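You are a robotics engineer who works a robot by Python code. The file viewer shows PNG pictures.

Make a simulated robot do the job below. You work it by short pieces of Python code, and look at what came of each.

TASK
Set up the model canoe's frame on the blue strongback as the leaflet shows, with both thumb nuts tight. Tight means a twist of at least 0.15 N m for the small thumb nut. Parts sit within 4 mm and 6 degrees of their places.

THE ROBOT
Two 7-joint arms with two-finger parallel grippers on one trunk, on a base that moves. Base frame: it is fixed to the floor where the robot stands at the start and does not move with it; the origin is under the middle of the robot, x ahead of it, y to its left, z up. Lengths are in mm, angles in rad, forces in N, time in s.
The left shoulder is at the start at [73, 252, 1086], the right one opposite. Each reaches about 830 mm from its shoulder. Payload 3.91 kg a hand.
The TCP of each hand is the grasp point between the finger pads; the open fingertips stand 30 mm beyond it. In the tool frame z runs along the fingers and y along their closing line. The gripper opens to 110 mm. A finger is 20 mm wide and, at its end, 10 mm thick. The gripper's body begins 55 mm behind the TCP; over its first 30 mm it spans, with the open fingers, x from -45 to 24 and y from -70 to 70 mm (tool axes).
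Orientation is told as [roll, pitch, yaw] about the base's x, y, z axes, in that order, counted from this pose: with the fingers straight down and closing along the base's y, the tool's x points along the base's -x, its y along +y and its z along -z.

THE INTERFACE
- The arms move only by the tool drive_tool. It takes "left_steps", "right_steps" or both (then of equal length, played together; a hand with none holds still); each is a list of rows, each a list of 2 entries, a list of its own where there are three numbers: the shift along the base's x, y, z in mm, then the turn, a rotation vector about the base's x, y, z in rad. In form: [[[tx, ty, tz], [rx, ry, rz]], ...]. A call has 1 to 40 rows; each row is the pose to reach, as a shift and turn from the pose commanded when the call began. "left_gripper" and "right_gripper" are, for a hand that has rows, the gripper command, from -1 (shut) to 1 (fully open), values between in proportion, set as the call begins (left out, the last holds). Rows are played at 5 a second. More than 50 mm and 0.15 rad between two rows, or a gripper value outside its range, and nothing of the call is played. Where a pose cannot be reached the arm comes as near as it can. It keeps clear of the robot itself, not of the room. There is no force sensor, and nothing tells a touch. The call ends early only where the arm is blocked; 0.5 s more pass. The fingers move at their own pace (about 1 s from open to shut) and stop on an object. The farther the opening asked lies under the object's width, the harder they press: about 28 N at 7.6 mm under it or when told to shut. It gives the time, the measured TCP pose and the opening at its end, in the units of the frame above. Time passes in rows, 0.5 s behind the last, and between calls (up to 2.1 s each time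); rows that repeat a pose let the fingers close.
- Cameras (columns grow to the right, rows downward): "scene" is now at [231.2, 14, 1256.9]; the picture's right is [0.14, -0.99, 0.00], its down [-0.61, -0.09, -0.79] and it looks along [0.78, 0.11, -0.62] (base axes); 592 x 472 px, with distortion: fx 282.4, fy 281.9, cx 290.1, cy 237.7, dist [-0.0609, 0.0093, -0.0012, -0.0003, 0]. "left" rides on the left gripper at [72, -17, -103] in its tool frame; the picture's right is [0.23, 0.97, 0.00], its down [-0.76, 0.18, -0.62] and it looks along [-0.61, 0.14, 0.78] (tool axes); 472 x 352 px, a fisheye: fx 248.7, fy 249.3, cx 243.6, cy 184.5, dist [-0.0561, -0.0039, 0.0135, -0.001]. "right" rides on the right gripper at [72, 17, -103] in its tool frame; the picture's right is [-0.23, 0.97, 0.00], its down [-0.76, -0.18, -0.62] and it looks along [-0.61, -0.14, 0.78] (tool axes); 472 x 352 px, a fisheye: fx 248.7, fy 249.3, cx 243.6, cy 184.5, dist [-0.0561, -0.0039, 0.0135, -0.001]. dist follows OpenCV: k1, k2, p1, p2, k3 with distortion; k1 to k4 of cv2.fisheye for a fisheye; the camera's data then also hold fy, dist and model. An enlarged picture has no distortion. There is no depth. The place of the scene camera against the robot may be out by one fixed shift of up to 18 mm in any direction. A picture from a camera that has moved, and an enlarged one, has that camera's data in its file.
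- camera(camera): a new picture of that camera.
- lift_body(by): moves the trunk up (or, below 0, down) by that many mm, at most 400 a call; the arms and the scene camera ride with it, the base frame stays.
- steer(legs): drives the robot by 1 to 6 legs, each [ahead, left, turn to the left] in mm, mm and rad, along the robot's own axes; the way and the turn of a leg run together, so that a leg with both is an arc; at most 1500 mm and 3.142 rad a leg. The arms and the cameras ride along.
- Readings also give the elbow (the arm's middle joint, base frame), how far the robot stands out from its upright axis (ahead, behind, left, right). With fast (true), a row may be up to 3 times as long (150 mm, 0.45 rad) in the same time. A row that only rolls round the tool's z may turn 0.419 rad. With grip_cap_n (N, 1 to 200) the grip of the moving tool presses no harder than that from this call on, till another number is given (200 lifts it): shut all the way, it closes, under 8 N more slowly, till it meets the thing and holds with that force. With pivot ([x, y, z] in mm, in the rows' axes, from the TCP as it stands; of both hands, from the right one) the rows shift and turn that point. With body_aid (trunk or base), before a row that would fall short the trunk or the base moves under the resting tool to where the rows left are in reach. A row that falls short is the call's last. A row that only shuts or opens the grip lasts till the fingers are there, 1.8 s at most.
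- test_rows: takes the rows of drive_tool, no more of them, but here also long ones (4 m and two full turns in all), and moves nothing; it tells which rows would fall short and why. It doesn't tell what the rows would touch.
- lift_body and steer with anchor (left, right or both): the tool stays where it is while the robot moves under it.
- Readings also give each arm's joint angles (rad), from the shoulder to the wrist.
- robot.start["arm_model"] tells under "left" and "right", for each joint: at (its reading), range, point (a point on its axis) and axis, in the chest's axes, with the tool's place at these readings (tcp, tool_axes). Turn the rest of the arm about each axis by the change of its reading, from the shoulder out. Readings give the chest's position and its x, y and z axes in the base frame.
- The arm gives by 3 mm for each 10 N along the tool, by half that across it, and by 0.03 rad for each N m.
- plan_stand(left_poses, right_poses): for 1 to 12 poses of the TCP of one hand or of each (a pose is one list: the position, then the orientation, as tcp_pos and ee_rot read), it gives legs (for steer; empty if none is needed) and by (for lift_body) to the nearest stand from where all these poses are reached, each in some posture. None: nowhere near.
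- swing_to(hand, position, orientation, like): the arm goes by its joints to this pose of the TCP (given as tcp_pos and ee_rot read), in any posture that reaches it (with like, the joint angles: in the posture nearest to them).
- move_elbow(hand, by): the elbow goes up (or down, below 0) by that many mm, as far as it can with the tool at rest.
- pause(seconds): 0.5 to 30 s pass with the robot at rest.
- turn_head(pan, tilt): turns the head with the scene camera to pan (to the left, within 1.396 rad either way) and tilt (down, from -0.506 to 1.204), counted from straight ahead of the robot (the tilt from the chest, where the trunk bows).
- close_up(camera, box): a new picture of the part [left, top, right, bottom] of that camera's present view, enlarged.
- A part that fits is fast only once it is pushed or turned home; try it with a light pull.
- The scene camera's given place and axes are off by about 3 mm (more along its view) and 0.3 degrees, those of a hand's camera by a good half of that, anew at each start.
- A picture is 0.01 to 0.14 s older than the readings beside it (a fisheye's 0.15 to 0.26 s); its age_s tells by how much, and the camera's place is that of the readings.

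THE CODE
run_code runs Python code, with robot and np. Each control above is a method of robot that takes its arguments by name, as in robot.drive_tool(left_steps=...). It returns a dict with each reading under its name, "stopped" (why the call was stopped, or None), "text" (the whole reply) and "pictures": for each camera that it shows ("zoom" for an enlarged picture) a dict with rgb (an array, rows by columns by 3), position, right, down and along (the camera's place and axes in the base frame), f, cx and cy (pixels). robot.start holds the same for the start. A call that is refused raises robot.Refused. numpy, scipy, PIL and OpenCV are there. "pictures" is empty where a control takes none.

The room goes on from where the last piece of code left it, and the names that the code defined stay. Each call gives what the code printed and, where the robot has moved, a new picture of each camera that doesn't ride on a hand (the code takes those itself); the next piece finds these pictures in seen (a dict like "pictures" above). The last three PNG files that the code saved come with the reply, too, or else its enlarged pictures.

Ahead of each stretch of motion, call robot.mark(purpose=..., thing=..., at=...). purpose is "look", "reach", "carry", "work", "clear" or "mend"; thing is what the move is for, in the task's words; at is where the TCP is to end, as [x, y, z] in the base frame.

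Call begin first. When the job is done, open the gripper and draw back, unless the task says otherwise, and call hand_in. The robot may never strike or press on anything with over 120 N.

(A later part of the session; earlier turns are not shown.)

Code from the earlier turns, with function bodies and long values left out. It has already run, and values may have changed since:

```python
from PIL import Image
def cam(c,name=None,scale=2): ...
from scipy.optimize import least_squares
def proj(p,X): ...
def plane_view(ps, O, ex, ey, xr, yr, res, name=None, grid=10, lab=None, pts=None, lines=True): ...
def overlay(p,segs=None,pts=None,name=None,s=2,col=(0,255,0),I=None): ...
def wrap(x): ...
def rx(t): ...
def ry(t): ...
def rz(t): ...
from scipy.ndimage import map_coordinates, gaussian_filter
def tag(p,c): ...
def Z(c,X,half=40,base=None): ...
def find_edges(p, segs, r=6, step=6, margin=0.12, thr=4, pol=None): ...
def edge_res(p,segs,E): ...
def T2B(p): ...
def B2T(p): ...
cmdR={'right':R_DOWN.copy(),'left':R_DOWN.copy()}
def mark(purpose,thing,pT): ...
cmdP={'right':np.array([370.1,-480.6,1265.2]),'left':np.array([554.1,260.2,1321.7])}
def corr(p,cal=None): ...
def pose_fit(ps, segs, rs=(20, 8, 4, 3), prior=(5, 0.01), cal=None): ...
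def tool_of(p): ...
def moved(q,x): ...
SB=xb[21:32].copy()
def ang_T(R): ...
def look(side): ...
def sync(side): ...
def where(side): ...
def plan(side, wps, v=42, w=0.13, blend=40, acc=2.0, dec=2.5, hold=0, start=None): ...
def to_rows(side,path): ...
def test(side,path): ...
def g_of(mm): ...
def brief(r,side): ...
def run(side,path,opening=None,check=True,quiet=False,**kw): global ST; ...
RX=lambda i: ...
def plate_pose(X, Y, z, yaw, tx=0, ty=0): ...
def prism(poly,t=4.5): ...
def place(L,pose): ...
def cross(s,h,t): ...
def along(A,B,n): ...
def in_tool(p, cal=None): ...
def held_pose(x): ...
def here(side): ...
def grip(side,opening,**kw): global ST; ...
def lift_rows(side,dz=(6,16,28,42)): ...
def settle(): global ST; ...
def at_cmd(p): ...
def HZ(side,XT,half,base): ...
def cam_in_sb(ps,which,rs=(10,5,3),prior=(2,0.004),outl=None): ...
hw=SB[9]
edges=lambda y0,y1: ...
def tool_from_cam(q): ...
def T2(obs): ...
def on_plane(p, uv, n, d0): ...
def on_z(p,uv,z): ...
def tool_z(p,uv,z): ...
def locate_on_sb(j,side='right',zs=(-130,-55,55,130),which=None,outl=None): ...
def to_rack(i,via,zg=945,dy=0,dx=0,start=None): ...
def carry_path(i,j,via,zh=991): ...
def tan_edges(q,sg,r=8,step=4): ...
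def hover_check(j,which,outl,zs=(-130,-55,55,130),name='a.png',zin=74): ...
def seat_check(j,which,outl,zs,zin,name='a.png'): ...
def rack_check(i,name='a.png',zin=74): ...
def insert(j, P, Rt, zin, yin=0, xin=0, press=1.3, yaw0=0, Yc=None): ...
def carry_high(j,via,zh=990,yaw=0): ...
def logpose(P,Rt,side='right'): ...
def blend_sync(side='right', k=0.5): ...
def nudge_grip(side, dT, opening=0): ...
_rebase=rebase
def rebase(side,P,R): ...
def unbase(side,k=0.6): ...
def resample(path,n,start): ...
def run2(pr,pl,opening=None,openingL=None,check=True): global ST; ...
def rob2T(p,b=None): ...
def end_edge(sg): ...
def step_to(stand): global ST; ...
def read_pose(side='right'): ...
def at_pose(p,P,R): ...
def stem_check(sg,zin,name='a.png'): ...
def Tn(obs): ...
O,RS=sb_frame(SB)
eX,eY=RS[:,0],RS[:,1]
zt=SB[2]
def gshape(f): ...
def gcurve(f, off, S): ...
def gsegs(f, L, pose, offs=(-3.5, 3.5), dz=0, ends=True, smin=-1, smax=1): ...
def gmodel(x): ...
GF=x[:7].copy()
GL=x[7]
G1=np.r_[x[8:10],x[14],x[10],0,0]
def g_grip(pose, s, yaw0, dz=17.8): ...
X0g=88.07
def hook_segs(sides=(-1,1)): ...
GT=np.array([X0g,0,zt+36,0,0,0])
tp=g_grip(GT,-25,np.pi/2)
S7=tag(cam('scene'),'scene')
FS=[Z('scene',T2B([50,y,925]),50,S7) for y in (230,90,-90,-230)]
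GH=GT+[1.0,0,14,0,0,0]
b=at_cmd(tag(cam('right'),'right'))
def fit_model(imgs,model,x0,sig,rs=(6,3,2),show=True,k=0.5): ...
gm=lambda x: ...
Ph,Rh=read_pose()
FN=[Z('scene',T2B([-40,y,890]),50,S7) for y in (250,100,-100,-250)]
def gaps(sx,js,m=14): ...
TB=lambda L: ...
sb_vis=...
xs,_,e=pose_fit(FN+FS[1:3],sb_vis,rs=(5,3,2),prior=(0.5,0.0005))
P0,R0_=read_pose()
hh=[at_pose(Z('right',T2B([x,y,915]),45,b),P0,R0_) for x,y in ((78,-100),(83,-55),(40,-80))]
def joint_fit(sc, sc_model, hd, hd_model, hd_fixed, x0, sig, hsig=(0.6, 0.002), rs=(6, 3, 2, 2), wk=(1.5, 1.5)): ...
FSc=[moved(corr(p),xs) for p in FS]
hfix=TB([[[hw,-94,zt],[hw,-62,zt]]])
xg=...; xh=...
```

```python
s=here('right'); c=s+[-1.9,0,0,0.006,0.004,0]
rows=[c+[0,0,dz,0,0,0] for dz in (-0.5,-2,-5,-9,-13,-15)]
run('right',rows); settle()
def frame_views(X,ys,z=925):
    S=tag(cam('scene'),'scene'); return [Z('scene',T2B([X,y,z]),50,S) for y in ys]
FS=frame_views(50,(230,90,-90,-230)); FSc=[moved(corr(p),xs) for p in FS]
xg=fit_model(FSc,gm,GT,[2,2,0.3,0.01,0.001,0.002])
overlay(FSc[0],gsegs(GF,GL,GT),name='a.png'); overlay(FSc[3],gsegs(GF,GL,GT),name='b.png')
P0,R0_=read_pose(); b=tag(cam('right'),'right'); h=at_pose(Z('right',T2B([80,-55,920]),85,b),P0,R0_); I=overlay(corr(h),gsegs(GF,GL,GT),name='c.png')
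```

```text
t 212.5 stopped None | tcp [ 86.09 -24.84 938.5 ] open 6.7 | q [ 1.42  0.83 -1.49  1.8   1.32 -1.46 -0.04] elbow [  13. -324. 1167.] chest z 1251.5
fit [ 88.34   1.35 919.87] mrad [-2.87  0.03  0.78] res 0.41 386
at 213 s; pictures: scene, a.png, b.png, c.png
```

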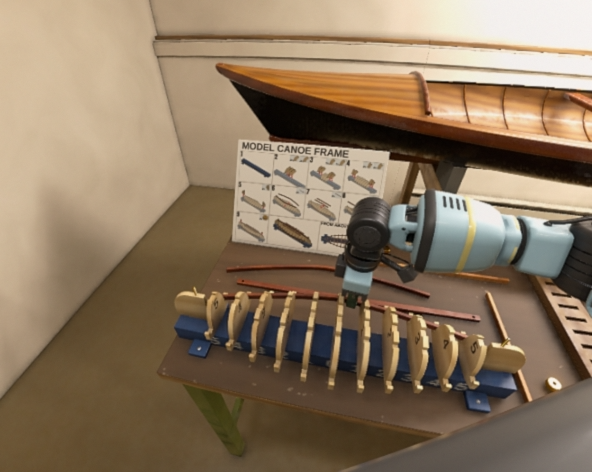

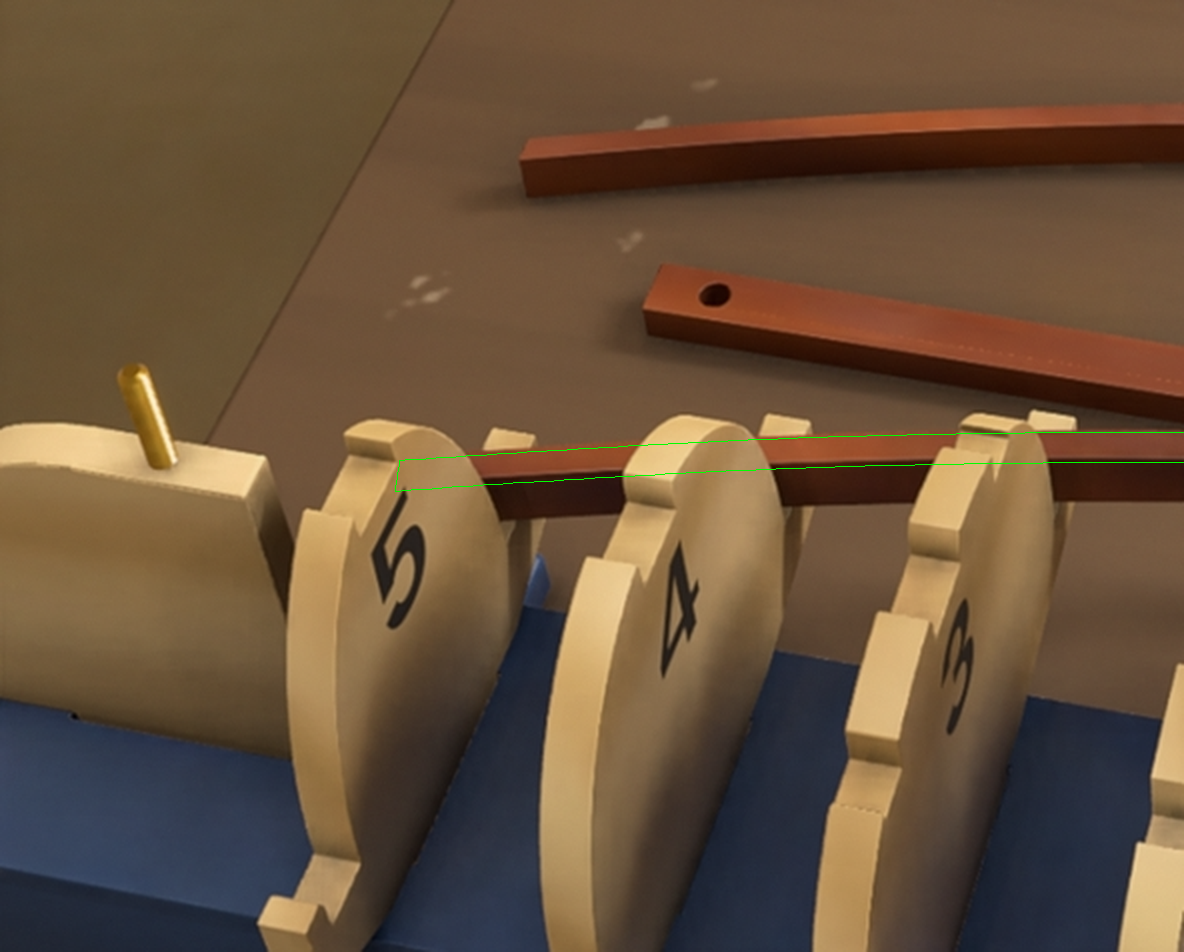

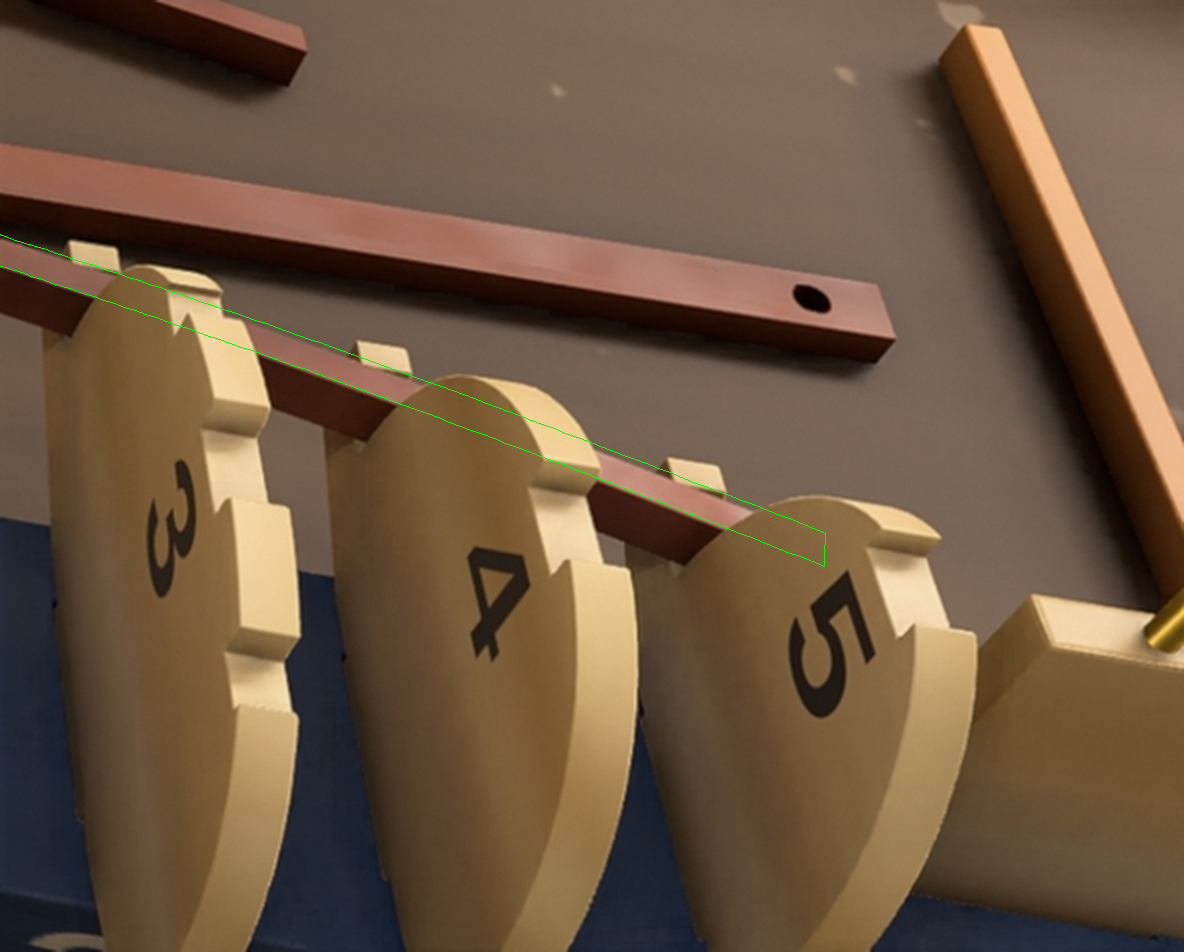

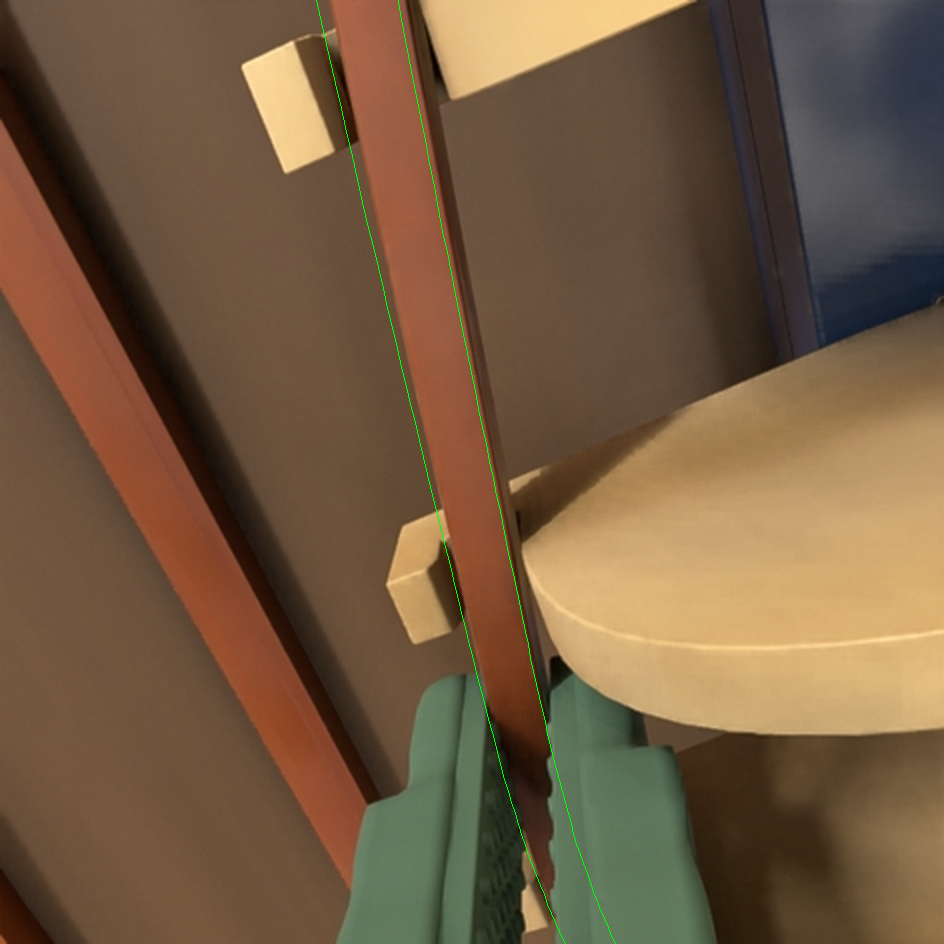

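```python
mark('clear','gunwale',[86.5,-25,1010]); grip('right',17)
s=here('right'); _rebase('right',cmdP['right'],rz(-0.003)@cmdR['right'])
gp=g_grip(G1,-25,np.pi/2); print(gp)
mark('reach','gunwale',gp[:3])
s=here('right')
path=plan('right',[[s[0]+1,s[1],985,s[3]],[170,0,990,gp[3]],[gp[0],gp[1],915,gp[3]],gp],blend=[22,40,25],acc=1.5,dec=4.5,v=36)
print(np.array(path)[:,:4])
run('right',path); settle()
b=at_cmd(tag(cam('right'),'right')); h=HZ('right',[gp[0],gp[1]-20,850],75,b)
overlay(corr(h),gsegs(GF,GL,G1),name='a.png')
FS=frame_views(50,(230,90,-90,-230)); FSc=[moved(corr(p),xs) for p in FS]
xg=fit_model(FSc,gm,GT,[2,2,0.3,0.01,0.001,0.002])
overlay(FSc[0],gsegs(GF,GL,GT),name='b.png'); overlay(FSc[3],gsegs(GF,GL,GT),name='c.png')
```

```text
t 213.6 stopped None | tcp [ 86.29 -25.14 937.7 ] open 16.8 | q [ 1.42  0.83 -1.49  1.8   1.31 -1.45 -0.04] elbow [  13. -324. 1167.] chest z 1251.4
[234.11  16.02 871.18   1.49   0.     0.  ]
[[ 85.84 -25.   947.58   1.46]
 [ 91.1  -23.62 979.     1.46]
 [120.37 -14.88 987.02   1.47]
 [151.5   -5.64 986.56   1.48]
 [180.28   2.42 974.26   1.49]
 [202.81   8.2  951.61   1.49]
 [223.28  13.32 926.83   1.49]
 [232.82  15.7  903.67   1.49]
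 [234.11  16.02 885.66   1.49]
 [234.11  16.02 874.8    1.49]
 [234.11  16.02 871.18   1.49]]
t 216.2 stopped None | tcp [234.04  16.15 872.3 ] open 16.8 | q [ 1.4   0.42 -1.45  0.82  1.35 -1.33 -0.63] elbow [  19. -189. 1142.] chest z 1251.8
fit [ 88.38   1.37 919.86] mrad [-2.77  0.03  0.45] res 0.41 385
at 217 s; pictures: scene, a.png, b.png, c.png
```

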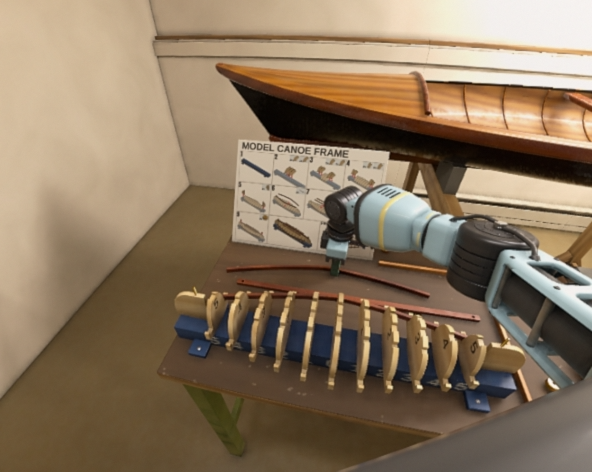

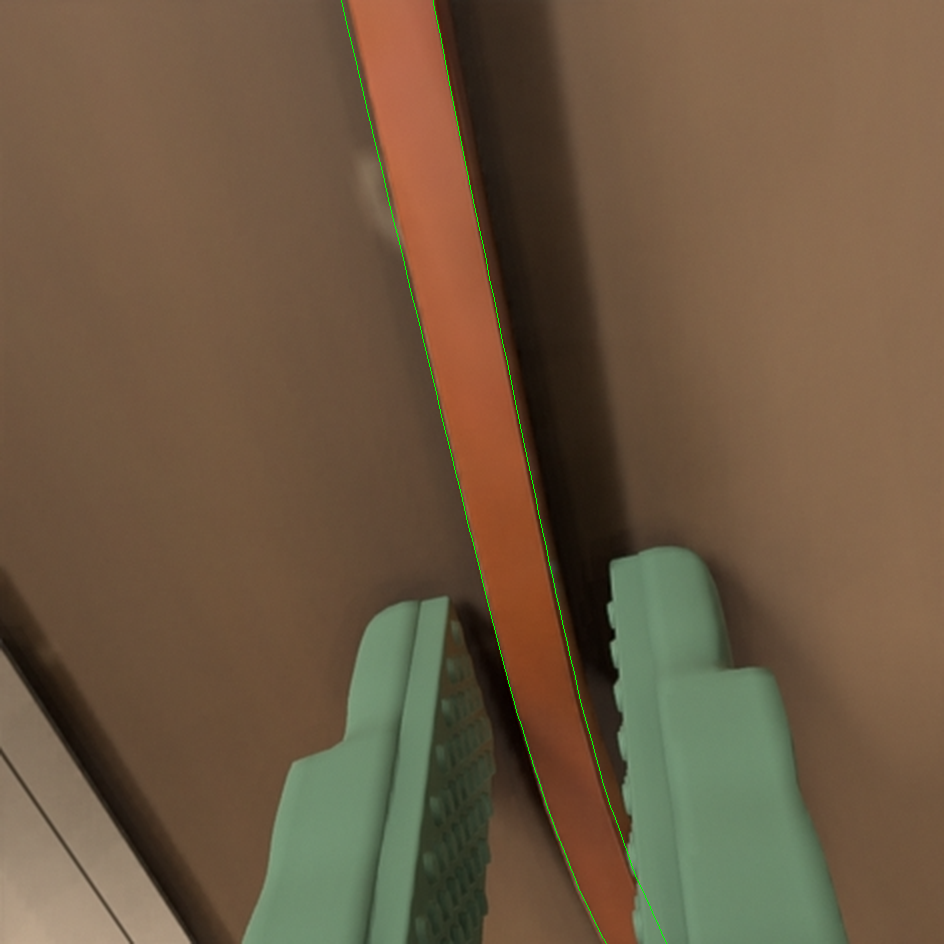

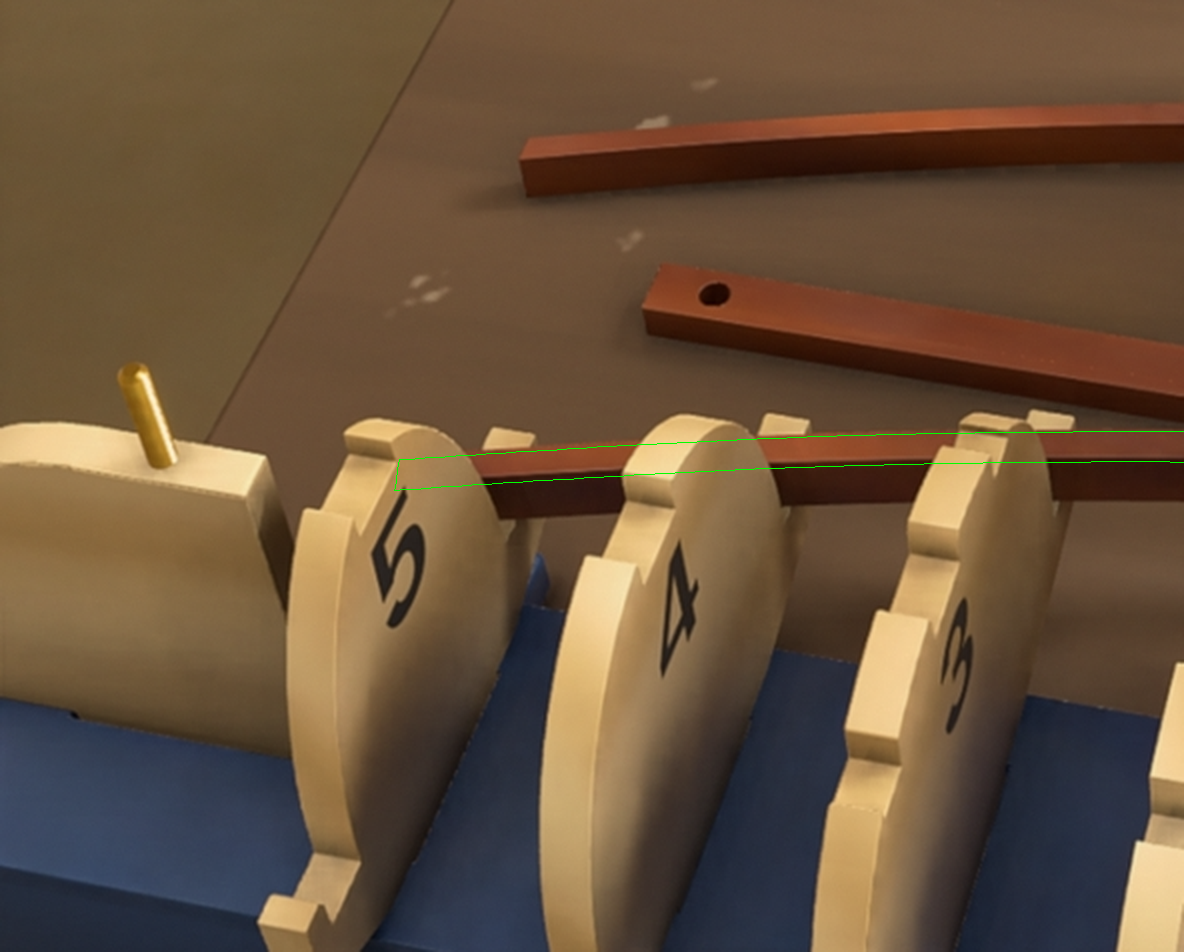

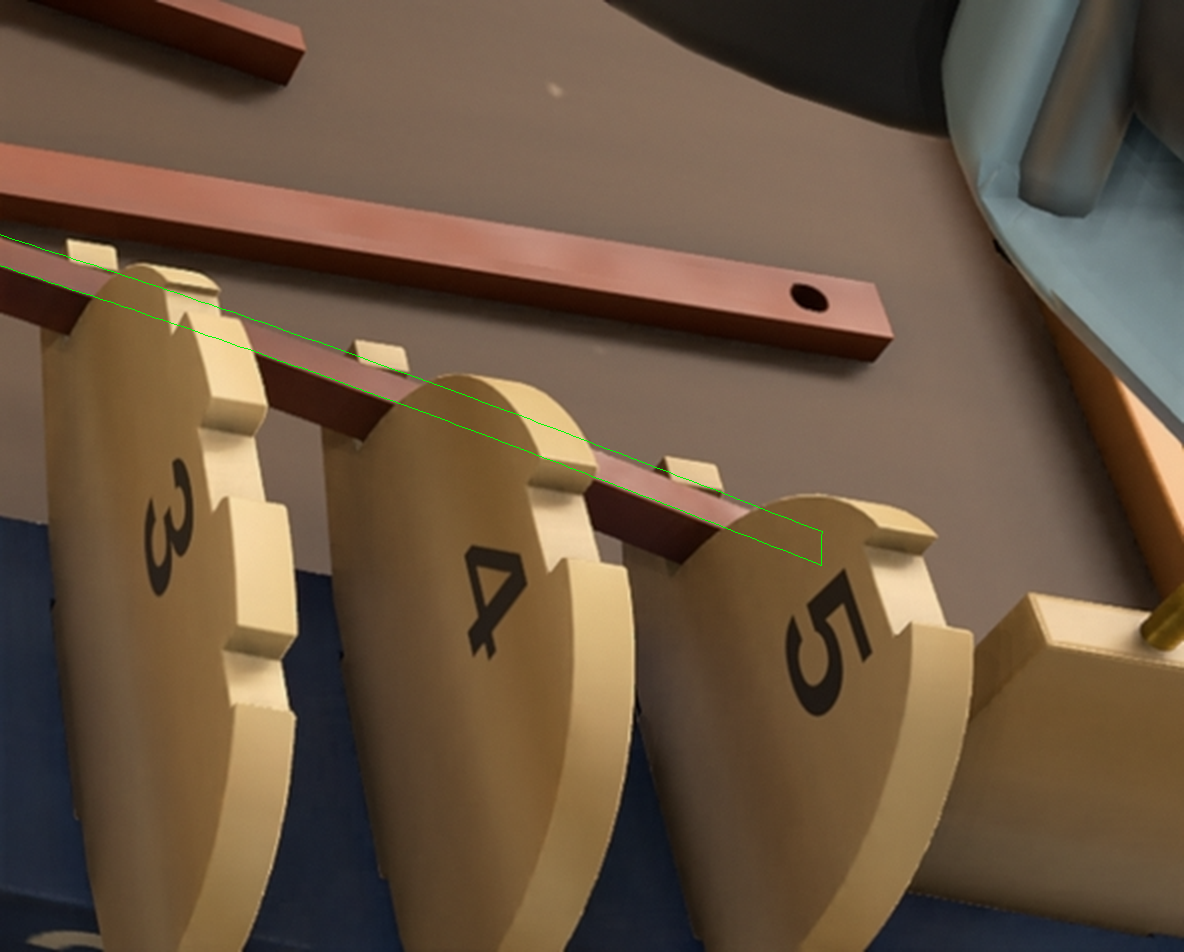

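```python
grip('right',0); settle()
Pg,Rg=read_pose(); print('read at grip',B2T(Pg),(ang_T(Rg)-[gp[3],0,0])*1000)
FT=[moved(corr(p),xs) for p in frame_views(215,(250,130,-110,-200),z=853)]
gmT=lambda x:np.r_[gsegs(GF,GL,x,offs=(-3.45,3.45),smax=-0.25),gsegs(GF,GL,x,offs=(-3.45,3.45),smin=0.1,ends=False)]
G1b=fit_model(FT,gmT,G1,[2,2,0.01,0.01,0.00001,0.00001],rs=(8,4,2))
b=tag(cam('right'),'right'); hg=[at_pose(Z('right',T2B([gp[0]-8,y,853]),45,b),Pg,Rg) for y in (-45,-10)]
x,_,e=pose_fit(hg,gsegs(GF,GL,G1b,offs=(-3.45,3.45),smin=-0.48,smax=-0.14,ends=False),rs=(12,5,3),prior=(0.5,0.001)); print(x[:3]@RS,x[3:]@RS*1000,e)
GN=np.array([-X0g,0,zt+36,np.pi,0,0]); tp=g_grip(GN,-25,np.pi/2); tp[3]+=(G1[3]-G1b[3]); print(tp)
y0=gp[3]; up=lift_rows('right',(5,15,32))
hv=tp+[-1.2,0,14,0,0,0]
path=up+plan('right',[[gp[0]-3,gp[1],1000,y0],[185,16,1046,y0+0.25],[95,15,1048,y0+1.1],[70,15,1048,y0+2.1],[-20,22,1048,y0+2.95],[tp[0]-14,tp[1],1040,tp[3]],[tp[0]-8,tp[1],975,tp[3]],hv],blend=[40,40,40,40,40,25,15],start=up[-1],v=38,w=0.12,acc=0,dec=5)
print(np.array(path)[:,:4]); print(len(path),test('right',path))
```

```text
t 217.3 stopped None | tcp [234.04  16.15 872.3 ] open 6.5 | q [ 1.4   0.42 -1.45  0.82  1.35 -1.33 -0.63] elbow [  19. -189. 1142.] chest z 1251.7
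read at grip [233.83  15.46 872.32] [ 3.89 -2.58  0.87]
fit [235.34  41.44 853.38] mrad [-3.8  0.   0. ] res 0.32 618
[-0.55  0.35  5.7 ] [-0.3   0.16  3.53] 0.1483918228709616
[-86.52  25.   937.73   4.6    0.     0.  ]
[[ 234.11   16.02  876.18    1.49]
 [ 234.11   16.02  886.18    1.49]
 [ 234.11   16.02  903.18    1.49]
 [ 232.95   16.02  940.42    1.49]
 [ 230.59   16.02  977.57    1.49]
 [ 217.16   16.02 1012.01    1.56]
 [ 196.17   15.99 1033.87    1.68]
 [ 179.19   15.92 1044.6     1.8 ]
 [ 166.07   15.79 1046.42    1.91]
 [ 153.61   15.65 1046.7     2.03]
 [ 141.15   15.51 1046.97    2.15]
 [ 128.69   15.37 1047.25    2.27]
 [ 116.24   15.24 1047.53    2.39]
 [ 104.09   15.1  1047.8     2.5 ]
 [  95.48   15.02 1047.96    2.62]
 [  91.19   15.   1048.      2.74]
 [  88.25   15.   1048.      2.86]
 [  85.31   15.   1048.      2.97]
 [  82.37   15.   1048.      3.09]
 [  79.42   15.   1048.      3.21]
 [  76.48   15.   1048.      3.33]
 [  73.54   15.   1048.      3.44]
 [  68.91   15.17 1048.      3.56]
 [  59.9    15.79 1048.      3.68]
 [  47.62   16.74 1048.      3.8 ]
 [  35.17   17.71 1048.      3.92]
 [  22.71   18.68 1048.      4.03]
 [  10.25   19.65 1048.      4.15]
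 [  -2.21   20.62 1048.      4.27]
 [ -17.88   21.67 1047.59    4.39]
 [ -50.46   23.13 1044.95    4.5 ]
 [ -87.12   24.51 1039.46    4.57]
 [ -97.78   25.   1010.31    4.6 ]
 [ -95.27   25.    984.35    4.6 ]
 [ -91.79   25.    966.06    4.6 ]
 [ -88.76   25.    955.31    4.6 ]
 [ -87.72   25.    951.73    4.6 ]]
37 every row is in reach
at 218 s; pictures: scene, 614_zoom.png, 616_zoom.png, 617_zoom.png
```

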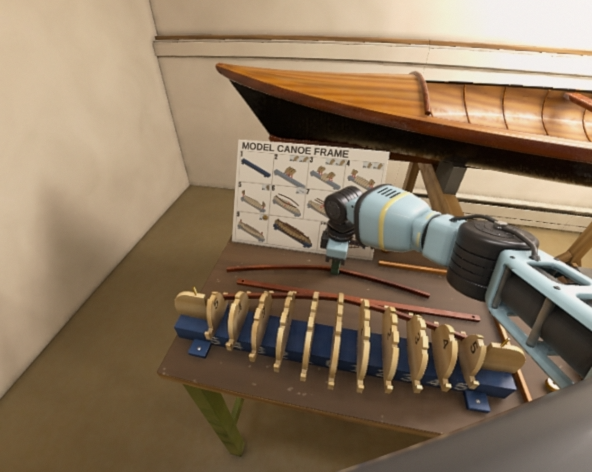

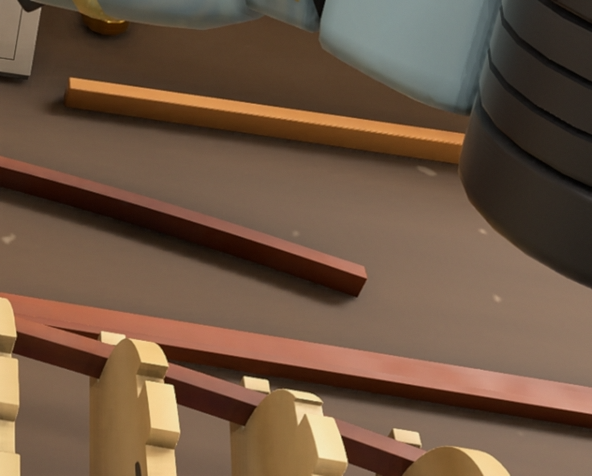

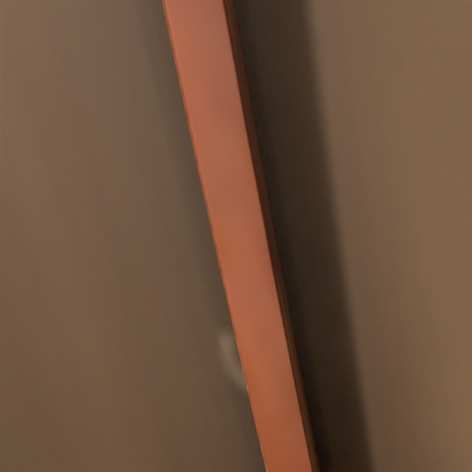

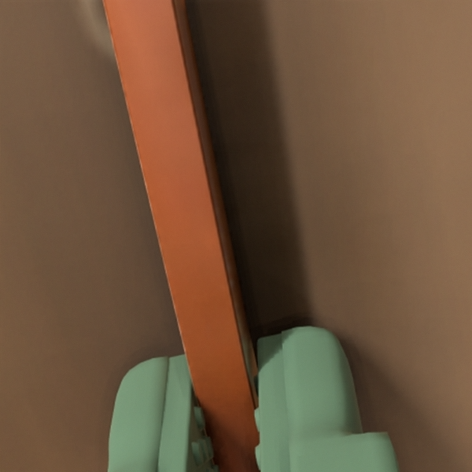

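```python
mark('carry','gunwale',tp[:3])
run('right',path); settle()
FS=frame_views(-50,(230,90,-90,-230)); FSc=[moved(corr(p),xs) for p in FS]
GH=GN+[-1.2,0,14,0,0,0]
overlay(FSc[0],gsegs(GF,GL,GH),name='a.png'); overlay(FSc[3],gsegs(GF,GL,GH),name='b.png')
P0,R0_=read_pose(); print('read',B2T(P0),(wrap(ang_T(R0_)-[tp[3],0,0]))*1000)
b=tag(cam('right'),'right'); h=at_pose(Z('right',T2B([-80,55,920]),85,b),P0,R0_); I=overlay(corr(h),gsegs(GF,GL,GH)); overlay(corr(h),hook_segs((-1,)),I=I,col=(255,255,0),name='c.png')
```

```text
t 225.7 stopped None | tcp [-88.12  23.96 952.3 ] open 6.5 | q [ 1.47  0.64 -1.63  2.22  1.25 -1.52 -2.57] elbow [  27. -264. 1164.] chest z 1251.4
read [-88.29  24.6  952.26] [ 3.43 -0.44  4.3 ]
at 226 s; pictures: scene, a.png, b.png, c.png
```

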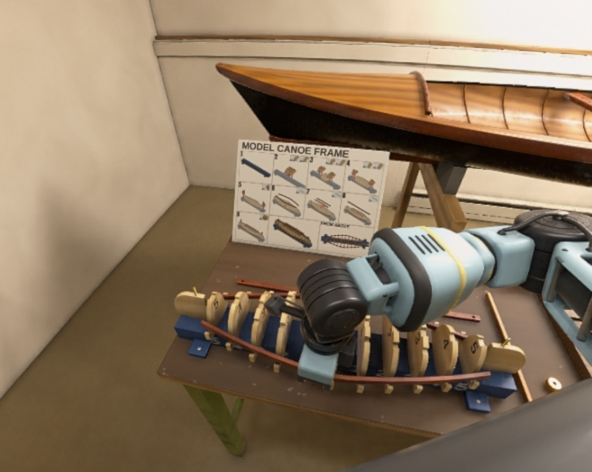

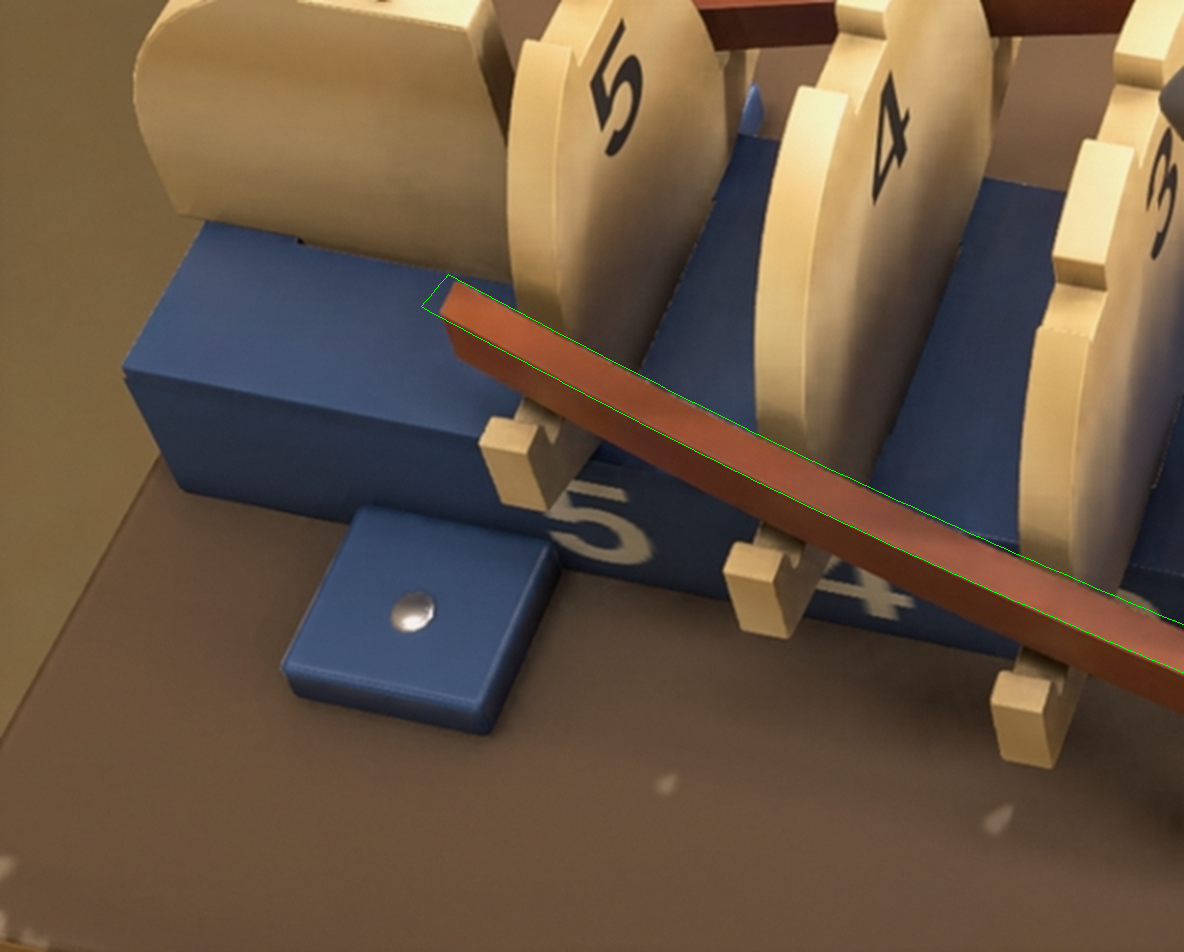

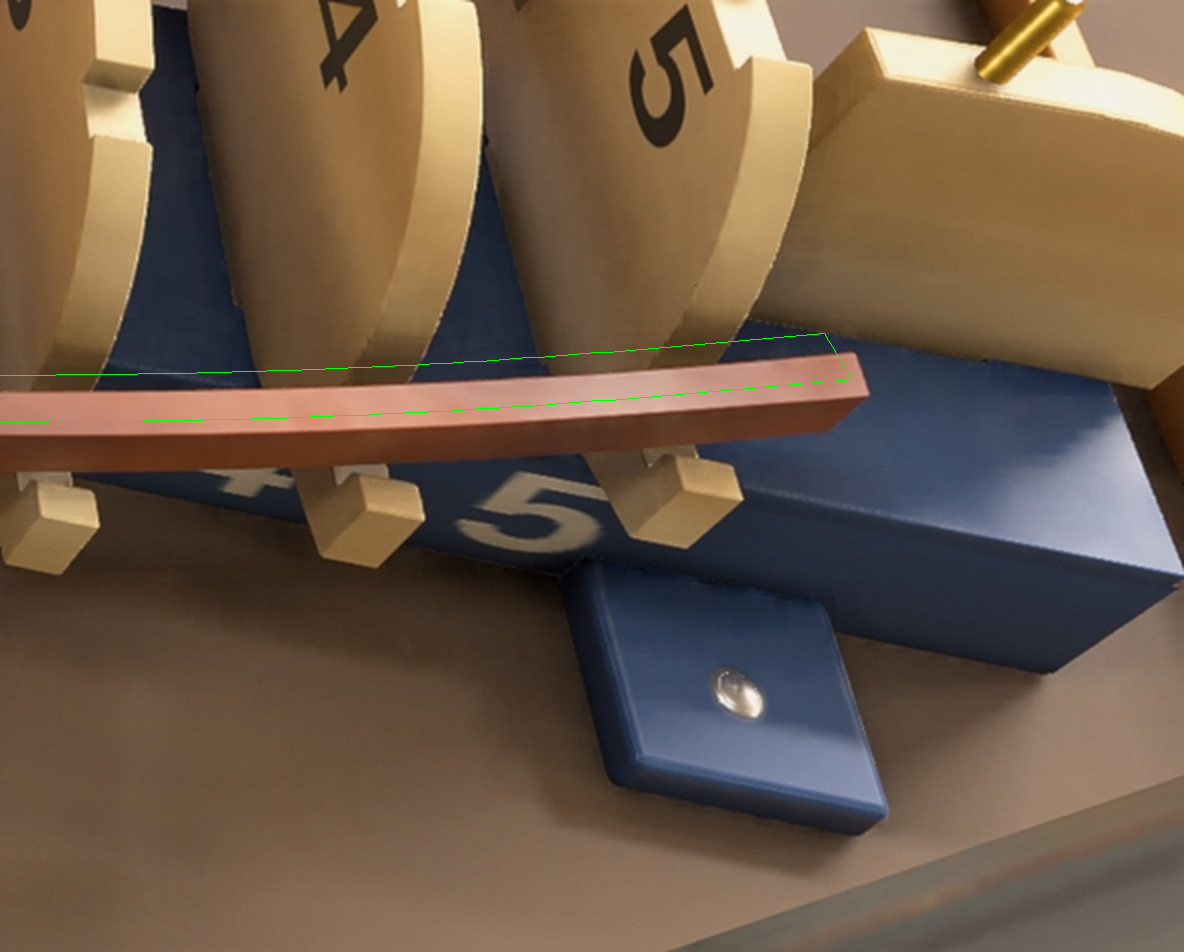

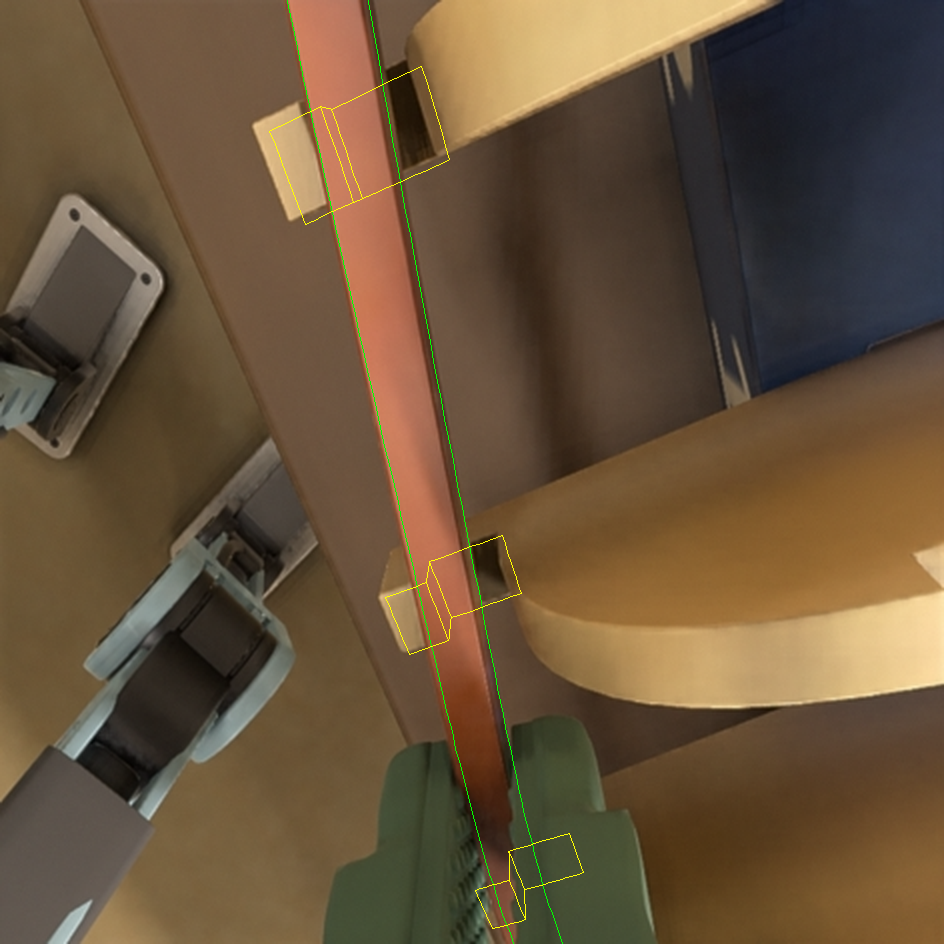

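```python
import inspect
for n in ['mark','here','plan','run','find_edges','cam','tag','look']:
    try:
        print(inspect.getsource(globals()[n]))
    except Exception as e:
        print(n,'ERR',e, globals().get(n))
print(here('right'), GH, GN, xs, tp, hv)
print(type(FS),len(FS),len(FSc))
```

```text
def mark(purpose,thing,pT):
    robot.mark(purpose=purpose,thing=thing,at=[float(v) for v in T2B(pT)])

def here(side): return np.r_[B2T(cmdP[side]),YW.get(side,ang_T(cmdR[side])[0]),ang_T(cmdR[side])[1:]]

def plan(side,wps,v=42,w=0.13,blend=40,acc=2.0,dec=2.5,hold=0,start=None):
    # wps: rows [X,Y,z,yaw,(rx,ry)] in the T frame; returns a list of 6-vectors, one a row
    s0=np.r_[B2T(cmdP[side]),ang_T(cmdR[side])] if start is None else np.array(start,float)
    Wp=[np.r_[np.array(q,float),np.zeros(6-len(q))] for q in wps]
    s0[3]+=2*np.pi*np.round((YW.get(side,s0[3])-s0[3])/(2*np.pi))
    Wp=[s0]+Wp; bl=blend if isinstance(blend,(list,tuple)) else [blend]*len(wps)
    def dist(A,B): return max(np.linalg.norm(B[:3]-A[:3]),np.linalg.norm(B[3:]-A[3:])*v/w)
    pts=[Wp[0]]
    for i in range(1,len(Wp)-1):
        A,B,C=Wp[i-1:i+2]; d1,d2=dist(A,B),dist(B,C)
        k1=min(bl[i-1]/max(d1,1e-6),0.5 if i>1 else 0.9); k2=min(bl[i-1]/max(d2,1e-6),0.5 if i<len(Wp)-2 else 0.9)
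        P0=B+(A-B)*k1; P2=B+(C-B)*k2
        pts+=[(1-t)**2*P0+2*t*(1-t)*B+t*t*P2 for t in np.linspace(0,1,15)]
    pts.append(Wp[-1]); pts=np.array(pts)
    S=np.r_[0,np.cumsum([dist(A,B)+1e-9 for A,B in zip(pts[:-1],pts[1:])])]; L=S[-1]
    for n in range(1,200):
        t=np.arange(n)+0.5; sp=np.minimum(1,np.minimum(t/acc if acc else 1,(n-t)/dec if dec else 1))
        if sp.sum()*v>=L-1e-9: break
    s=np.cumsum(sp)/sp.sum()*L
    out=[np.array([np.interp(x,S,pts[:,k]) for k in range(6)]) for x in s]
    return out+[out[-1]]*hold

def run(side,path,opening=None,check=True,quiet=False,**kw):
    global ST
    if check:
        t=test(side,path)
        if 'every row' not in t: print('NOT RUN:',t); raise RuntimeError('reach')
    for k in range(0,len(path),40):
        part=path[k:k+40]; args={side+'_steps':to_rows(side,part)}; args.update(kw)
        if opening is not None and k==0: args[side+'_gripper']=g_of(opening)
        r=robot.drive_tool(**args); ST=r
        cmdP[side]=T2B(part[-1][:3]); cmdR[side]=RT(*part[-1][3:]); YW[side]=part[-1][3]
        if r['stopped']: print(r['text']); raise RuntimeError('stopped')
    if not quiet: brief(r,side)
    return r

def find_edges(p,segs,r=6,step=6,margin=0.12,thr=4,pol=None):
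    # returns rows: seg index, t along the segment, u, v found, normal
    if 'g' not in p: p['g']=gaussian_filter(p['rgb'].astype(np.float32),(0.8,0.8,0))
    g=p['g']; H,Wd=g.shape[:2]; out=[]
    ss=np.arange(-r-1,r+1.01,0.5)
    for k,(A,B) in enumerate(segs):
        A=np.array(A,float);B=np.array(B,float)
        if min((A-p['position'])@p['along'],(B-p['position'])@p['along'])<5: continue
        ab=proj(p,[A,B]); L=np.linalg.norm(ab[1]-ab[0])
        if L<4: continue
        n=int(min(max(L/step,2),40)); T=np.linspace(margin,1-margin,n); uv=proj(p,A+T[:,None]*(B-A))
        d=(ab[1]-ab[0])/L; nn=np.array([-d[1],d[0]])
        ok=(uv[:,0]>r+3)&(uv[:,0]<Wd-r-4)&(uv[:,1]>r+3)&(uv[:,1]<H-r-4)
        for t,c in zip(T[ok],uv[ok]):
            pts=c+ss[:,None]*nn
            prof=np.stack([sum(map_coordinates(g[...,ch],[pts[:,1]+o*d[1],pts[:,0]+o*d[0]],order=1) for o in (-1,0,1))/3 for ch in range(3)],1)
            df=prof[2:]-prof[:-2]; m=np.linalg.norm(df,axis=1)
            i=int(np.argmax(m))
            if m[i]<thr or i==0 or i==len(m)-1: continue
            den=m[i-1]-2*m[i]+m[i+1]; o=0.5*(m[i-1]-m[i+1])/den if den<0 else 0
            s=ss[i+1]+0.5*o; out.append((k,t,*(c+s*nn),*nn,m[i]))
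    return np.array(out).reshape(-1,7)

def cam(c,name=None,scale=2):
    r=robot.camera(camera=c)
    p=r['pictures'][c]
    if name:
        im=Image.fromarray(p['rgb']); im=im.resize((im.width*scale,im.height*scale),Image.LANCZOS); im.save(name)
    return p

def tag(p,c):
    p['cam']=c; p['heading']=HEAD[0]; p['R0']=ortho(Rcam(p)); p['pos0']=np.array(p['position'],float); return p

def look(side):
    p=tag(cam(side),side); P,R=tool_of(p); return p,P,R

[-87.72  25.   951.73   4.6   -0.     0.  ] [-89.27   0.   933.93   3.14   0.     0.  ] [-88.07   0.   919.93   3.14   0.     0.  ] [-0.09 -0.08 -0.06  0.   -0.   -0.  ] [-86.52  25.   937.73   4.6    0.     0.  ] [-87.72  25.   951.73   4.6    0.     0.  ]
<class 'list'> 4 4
at 226 s; pictures: none, as the robot has not moved
```

```python
x=fit_model(FSc,gm,GH,[3,4,0.7,0.01,0.01,0.01],rs=(14,8,4,3,2))
print(x)
ims=[overlay(p,gm(x),s=1) for p in FSc]
print([i.size for i in ims])
W_=Image.new('RGB',(ims[0].width*2,ims[0].height*2))
for k,i in enumerate(ims): W_.paste(i,((k%2)*i.width,(k//2)*i.height))
W_=W_.resize((int(W_.width*1.4),int(W_.height*1.4)),Image.LANCZOS); W_.save('a.png')
```

```text
fit [-84.79  -0.27 920.87] mrad [ 6.89 34.29 44.2 ] res 0.28 546
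[-84.79  -0.27 920.87   3.15   0.03   0.04]
[(592, 476), (592, 476), (592, 476), (592, 476)]
at 226 s; pictures: a.png
```

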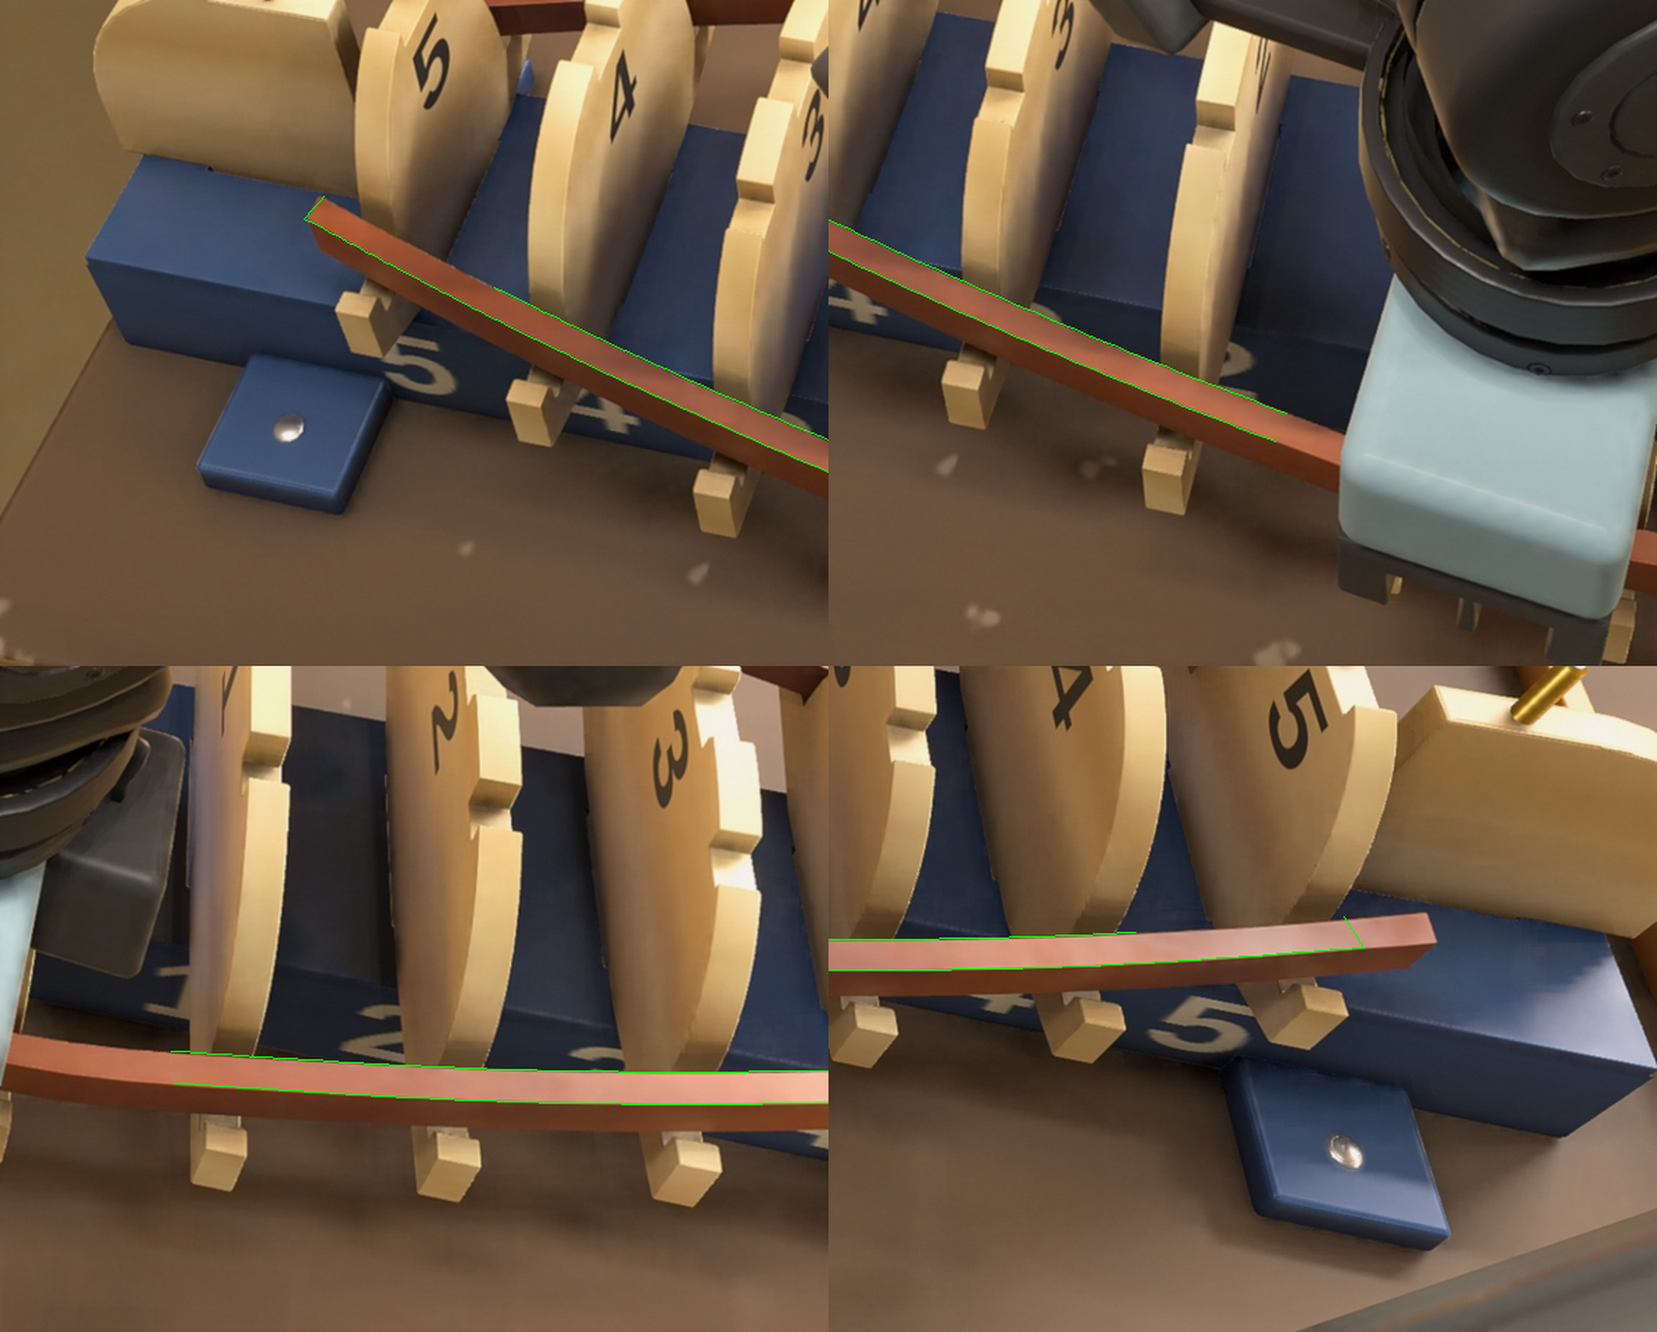

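```python
def gends(x):
    s=gsegs(GF,GL,x,offs=(),ends=True); return s
obsL=np.array([[217.6,155.4],[230.5,141.1]]); obsR=np.array([[433.5,195.9],[427.1,176.6]])
e=gends(GH); print(proj(FSc[0],e[0]),proj(FSc[0],e[1]),proj(FSc[3],e[0]),proj(FSc[3],e[1]))
sig=np.array([3,4,0.7,0.01,0.005,0.008])
def f(x):
    e=gends(x)
    a=proj(FSc[0],e[0]); b_=proj(FSc[3],e[1])
    return np.r_[(x-GH)/sig,(a-obsL[::-1]).ravel()/1.0,(b_-obsR[::-1]).ravel()/1.0]
s=least_squares(f,GH,x_scale=sig); print(s.x[:3],(s.x-GH)[3:]*1000,s.fun)
xe=s.x
```

```text
[[224.19 137.13]
 [210.26 153.03]] [[1898.94  453.03]
 [1914.11  477.69]] [[-1141.85  -126.5 ]
 [-1154.77  -111.75]] [[411.93 166.58]
 [426.   189.46]]
[-90.5   -2.59 933.75] [-2.58 -0.08  0.16] [-0.41 -0.65 -0.25 -0.26 -0.02  0.02  0.5  -0.86 -0.52  0.76 -3.93 -1.91  3.87  1.86]
at 226 s; pictures: none, as the robot has not moved
```

```python
gm2=lambda x:np.r_[gsegs(GF,GL,x,offs=(3.45,),smax=-0.25,ends=False),gsegs(GF,GL,x,offs=(3.45,),smin=0.2,ends=False),gsegs(GF,GL,x,offs=(-3.45,),smin=0.2,smax=0.85,ends=False),gsegs(GF,GL,x,offs=(-3.45,),smin=-0.85,smax=-0.25,ends=False)]
x=fit_model(FSc,gm2,xe,[3,0.3,0.1,0.01,0.0005,0.0005],rs=(4,3,2))
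print(x[:3],(x-GH)[3:]*1000)
x1=x
def crop(p,c,h,s,segs):
    I=overlay(p,segs,s=s); return I.crop((int((c[0]-h)*s),int((c[1]-h)*s),int((c[0]+h)*s),int((c[1]+h)*s)))
A=crop(FSc[0],(250,190),80,5,gm(x)); B=crop(FSc[3],(380,200),80,5,gm(x))
W_=Image.new('RGB',(1600,800)); W_.paste(A,(0,0)); W_.paste(B,(800,0)); W_.save('a.png')
```

```text
fit [-90.41  -2.57 933.71] mrad [0.23 0.01 0.08] res 0.62 524
[-90.41  -2.57 933.71] [-2.35 -0.07  0.24]
at 226 s; pictures: a.png
```

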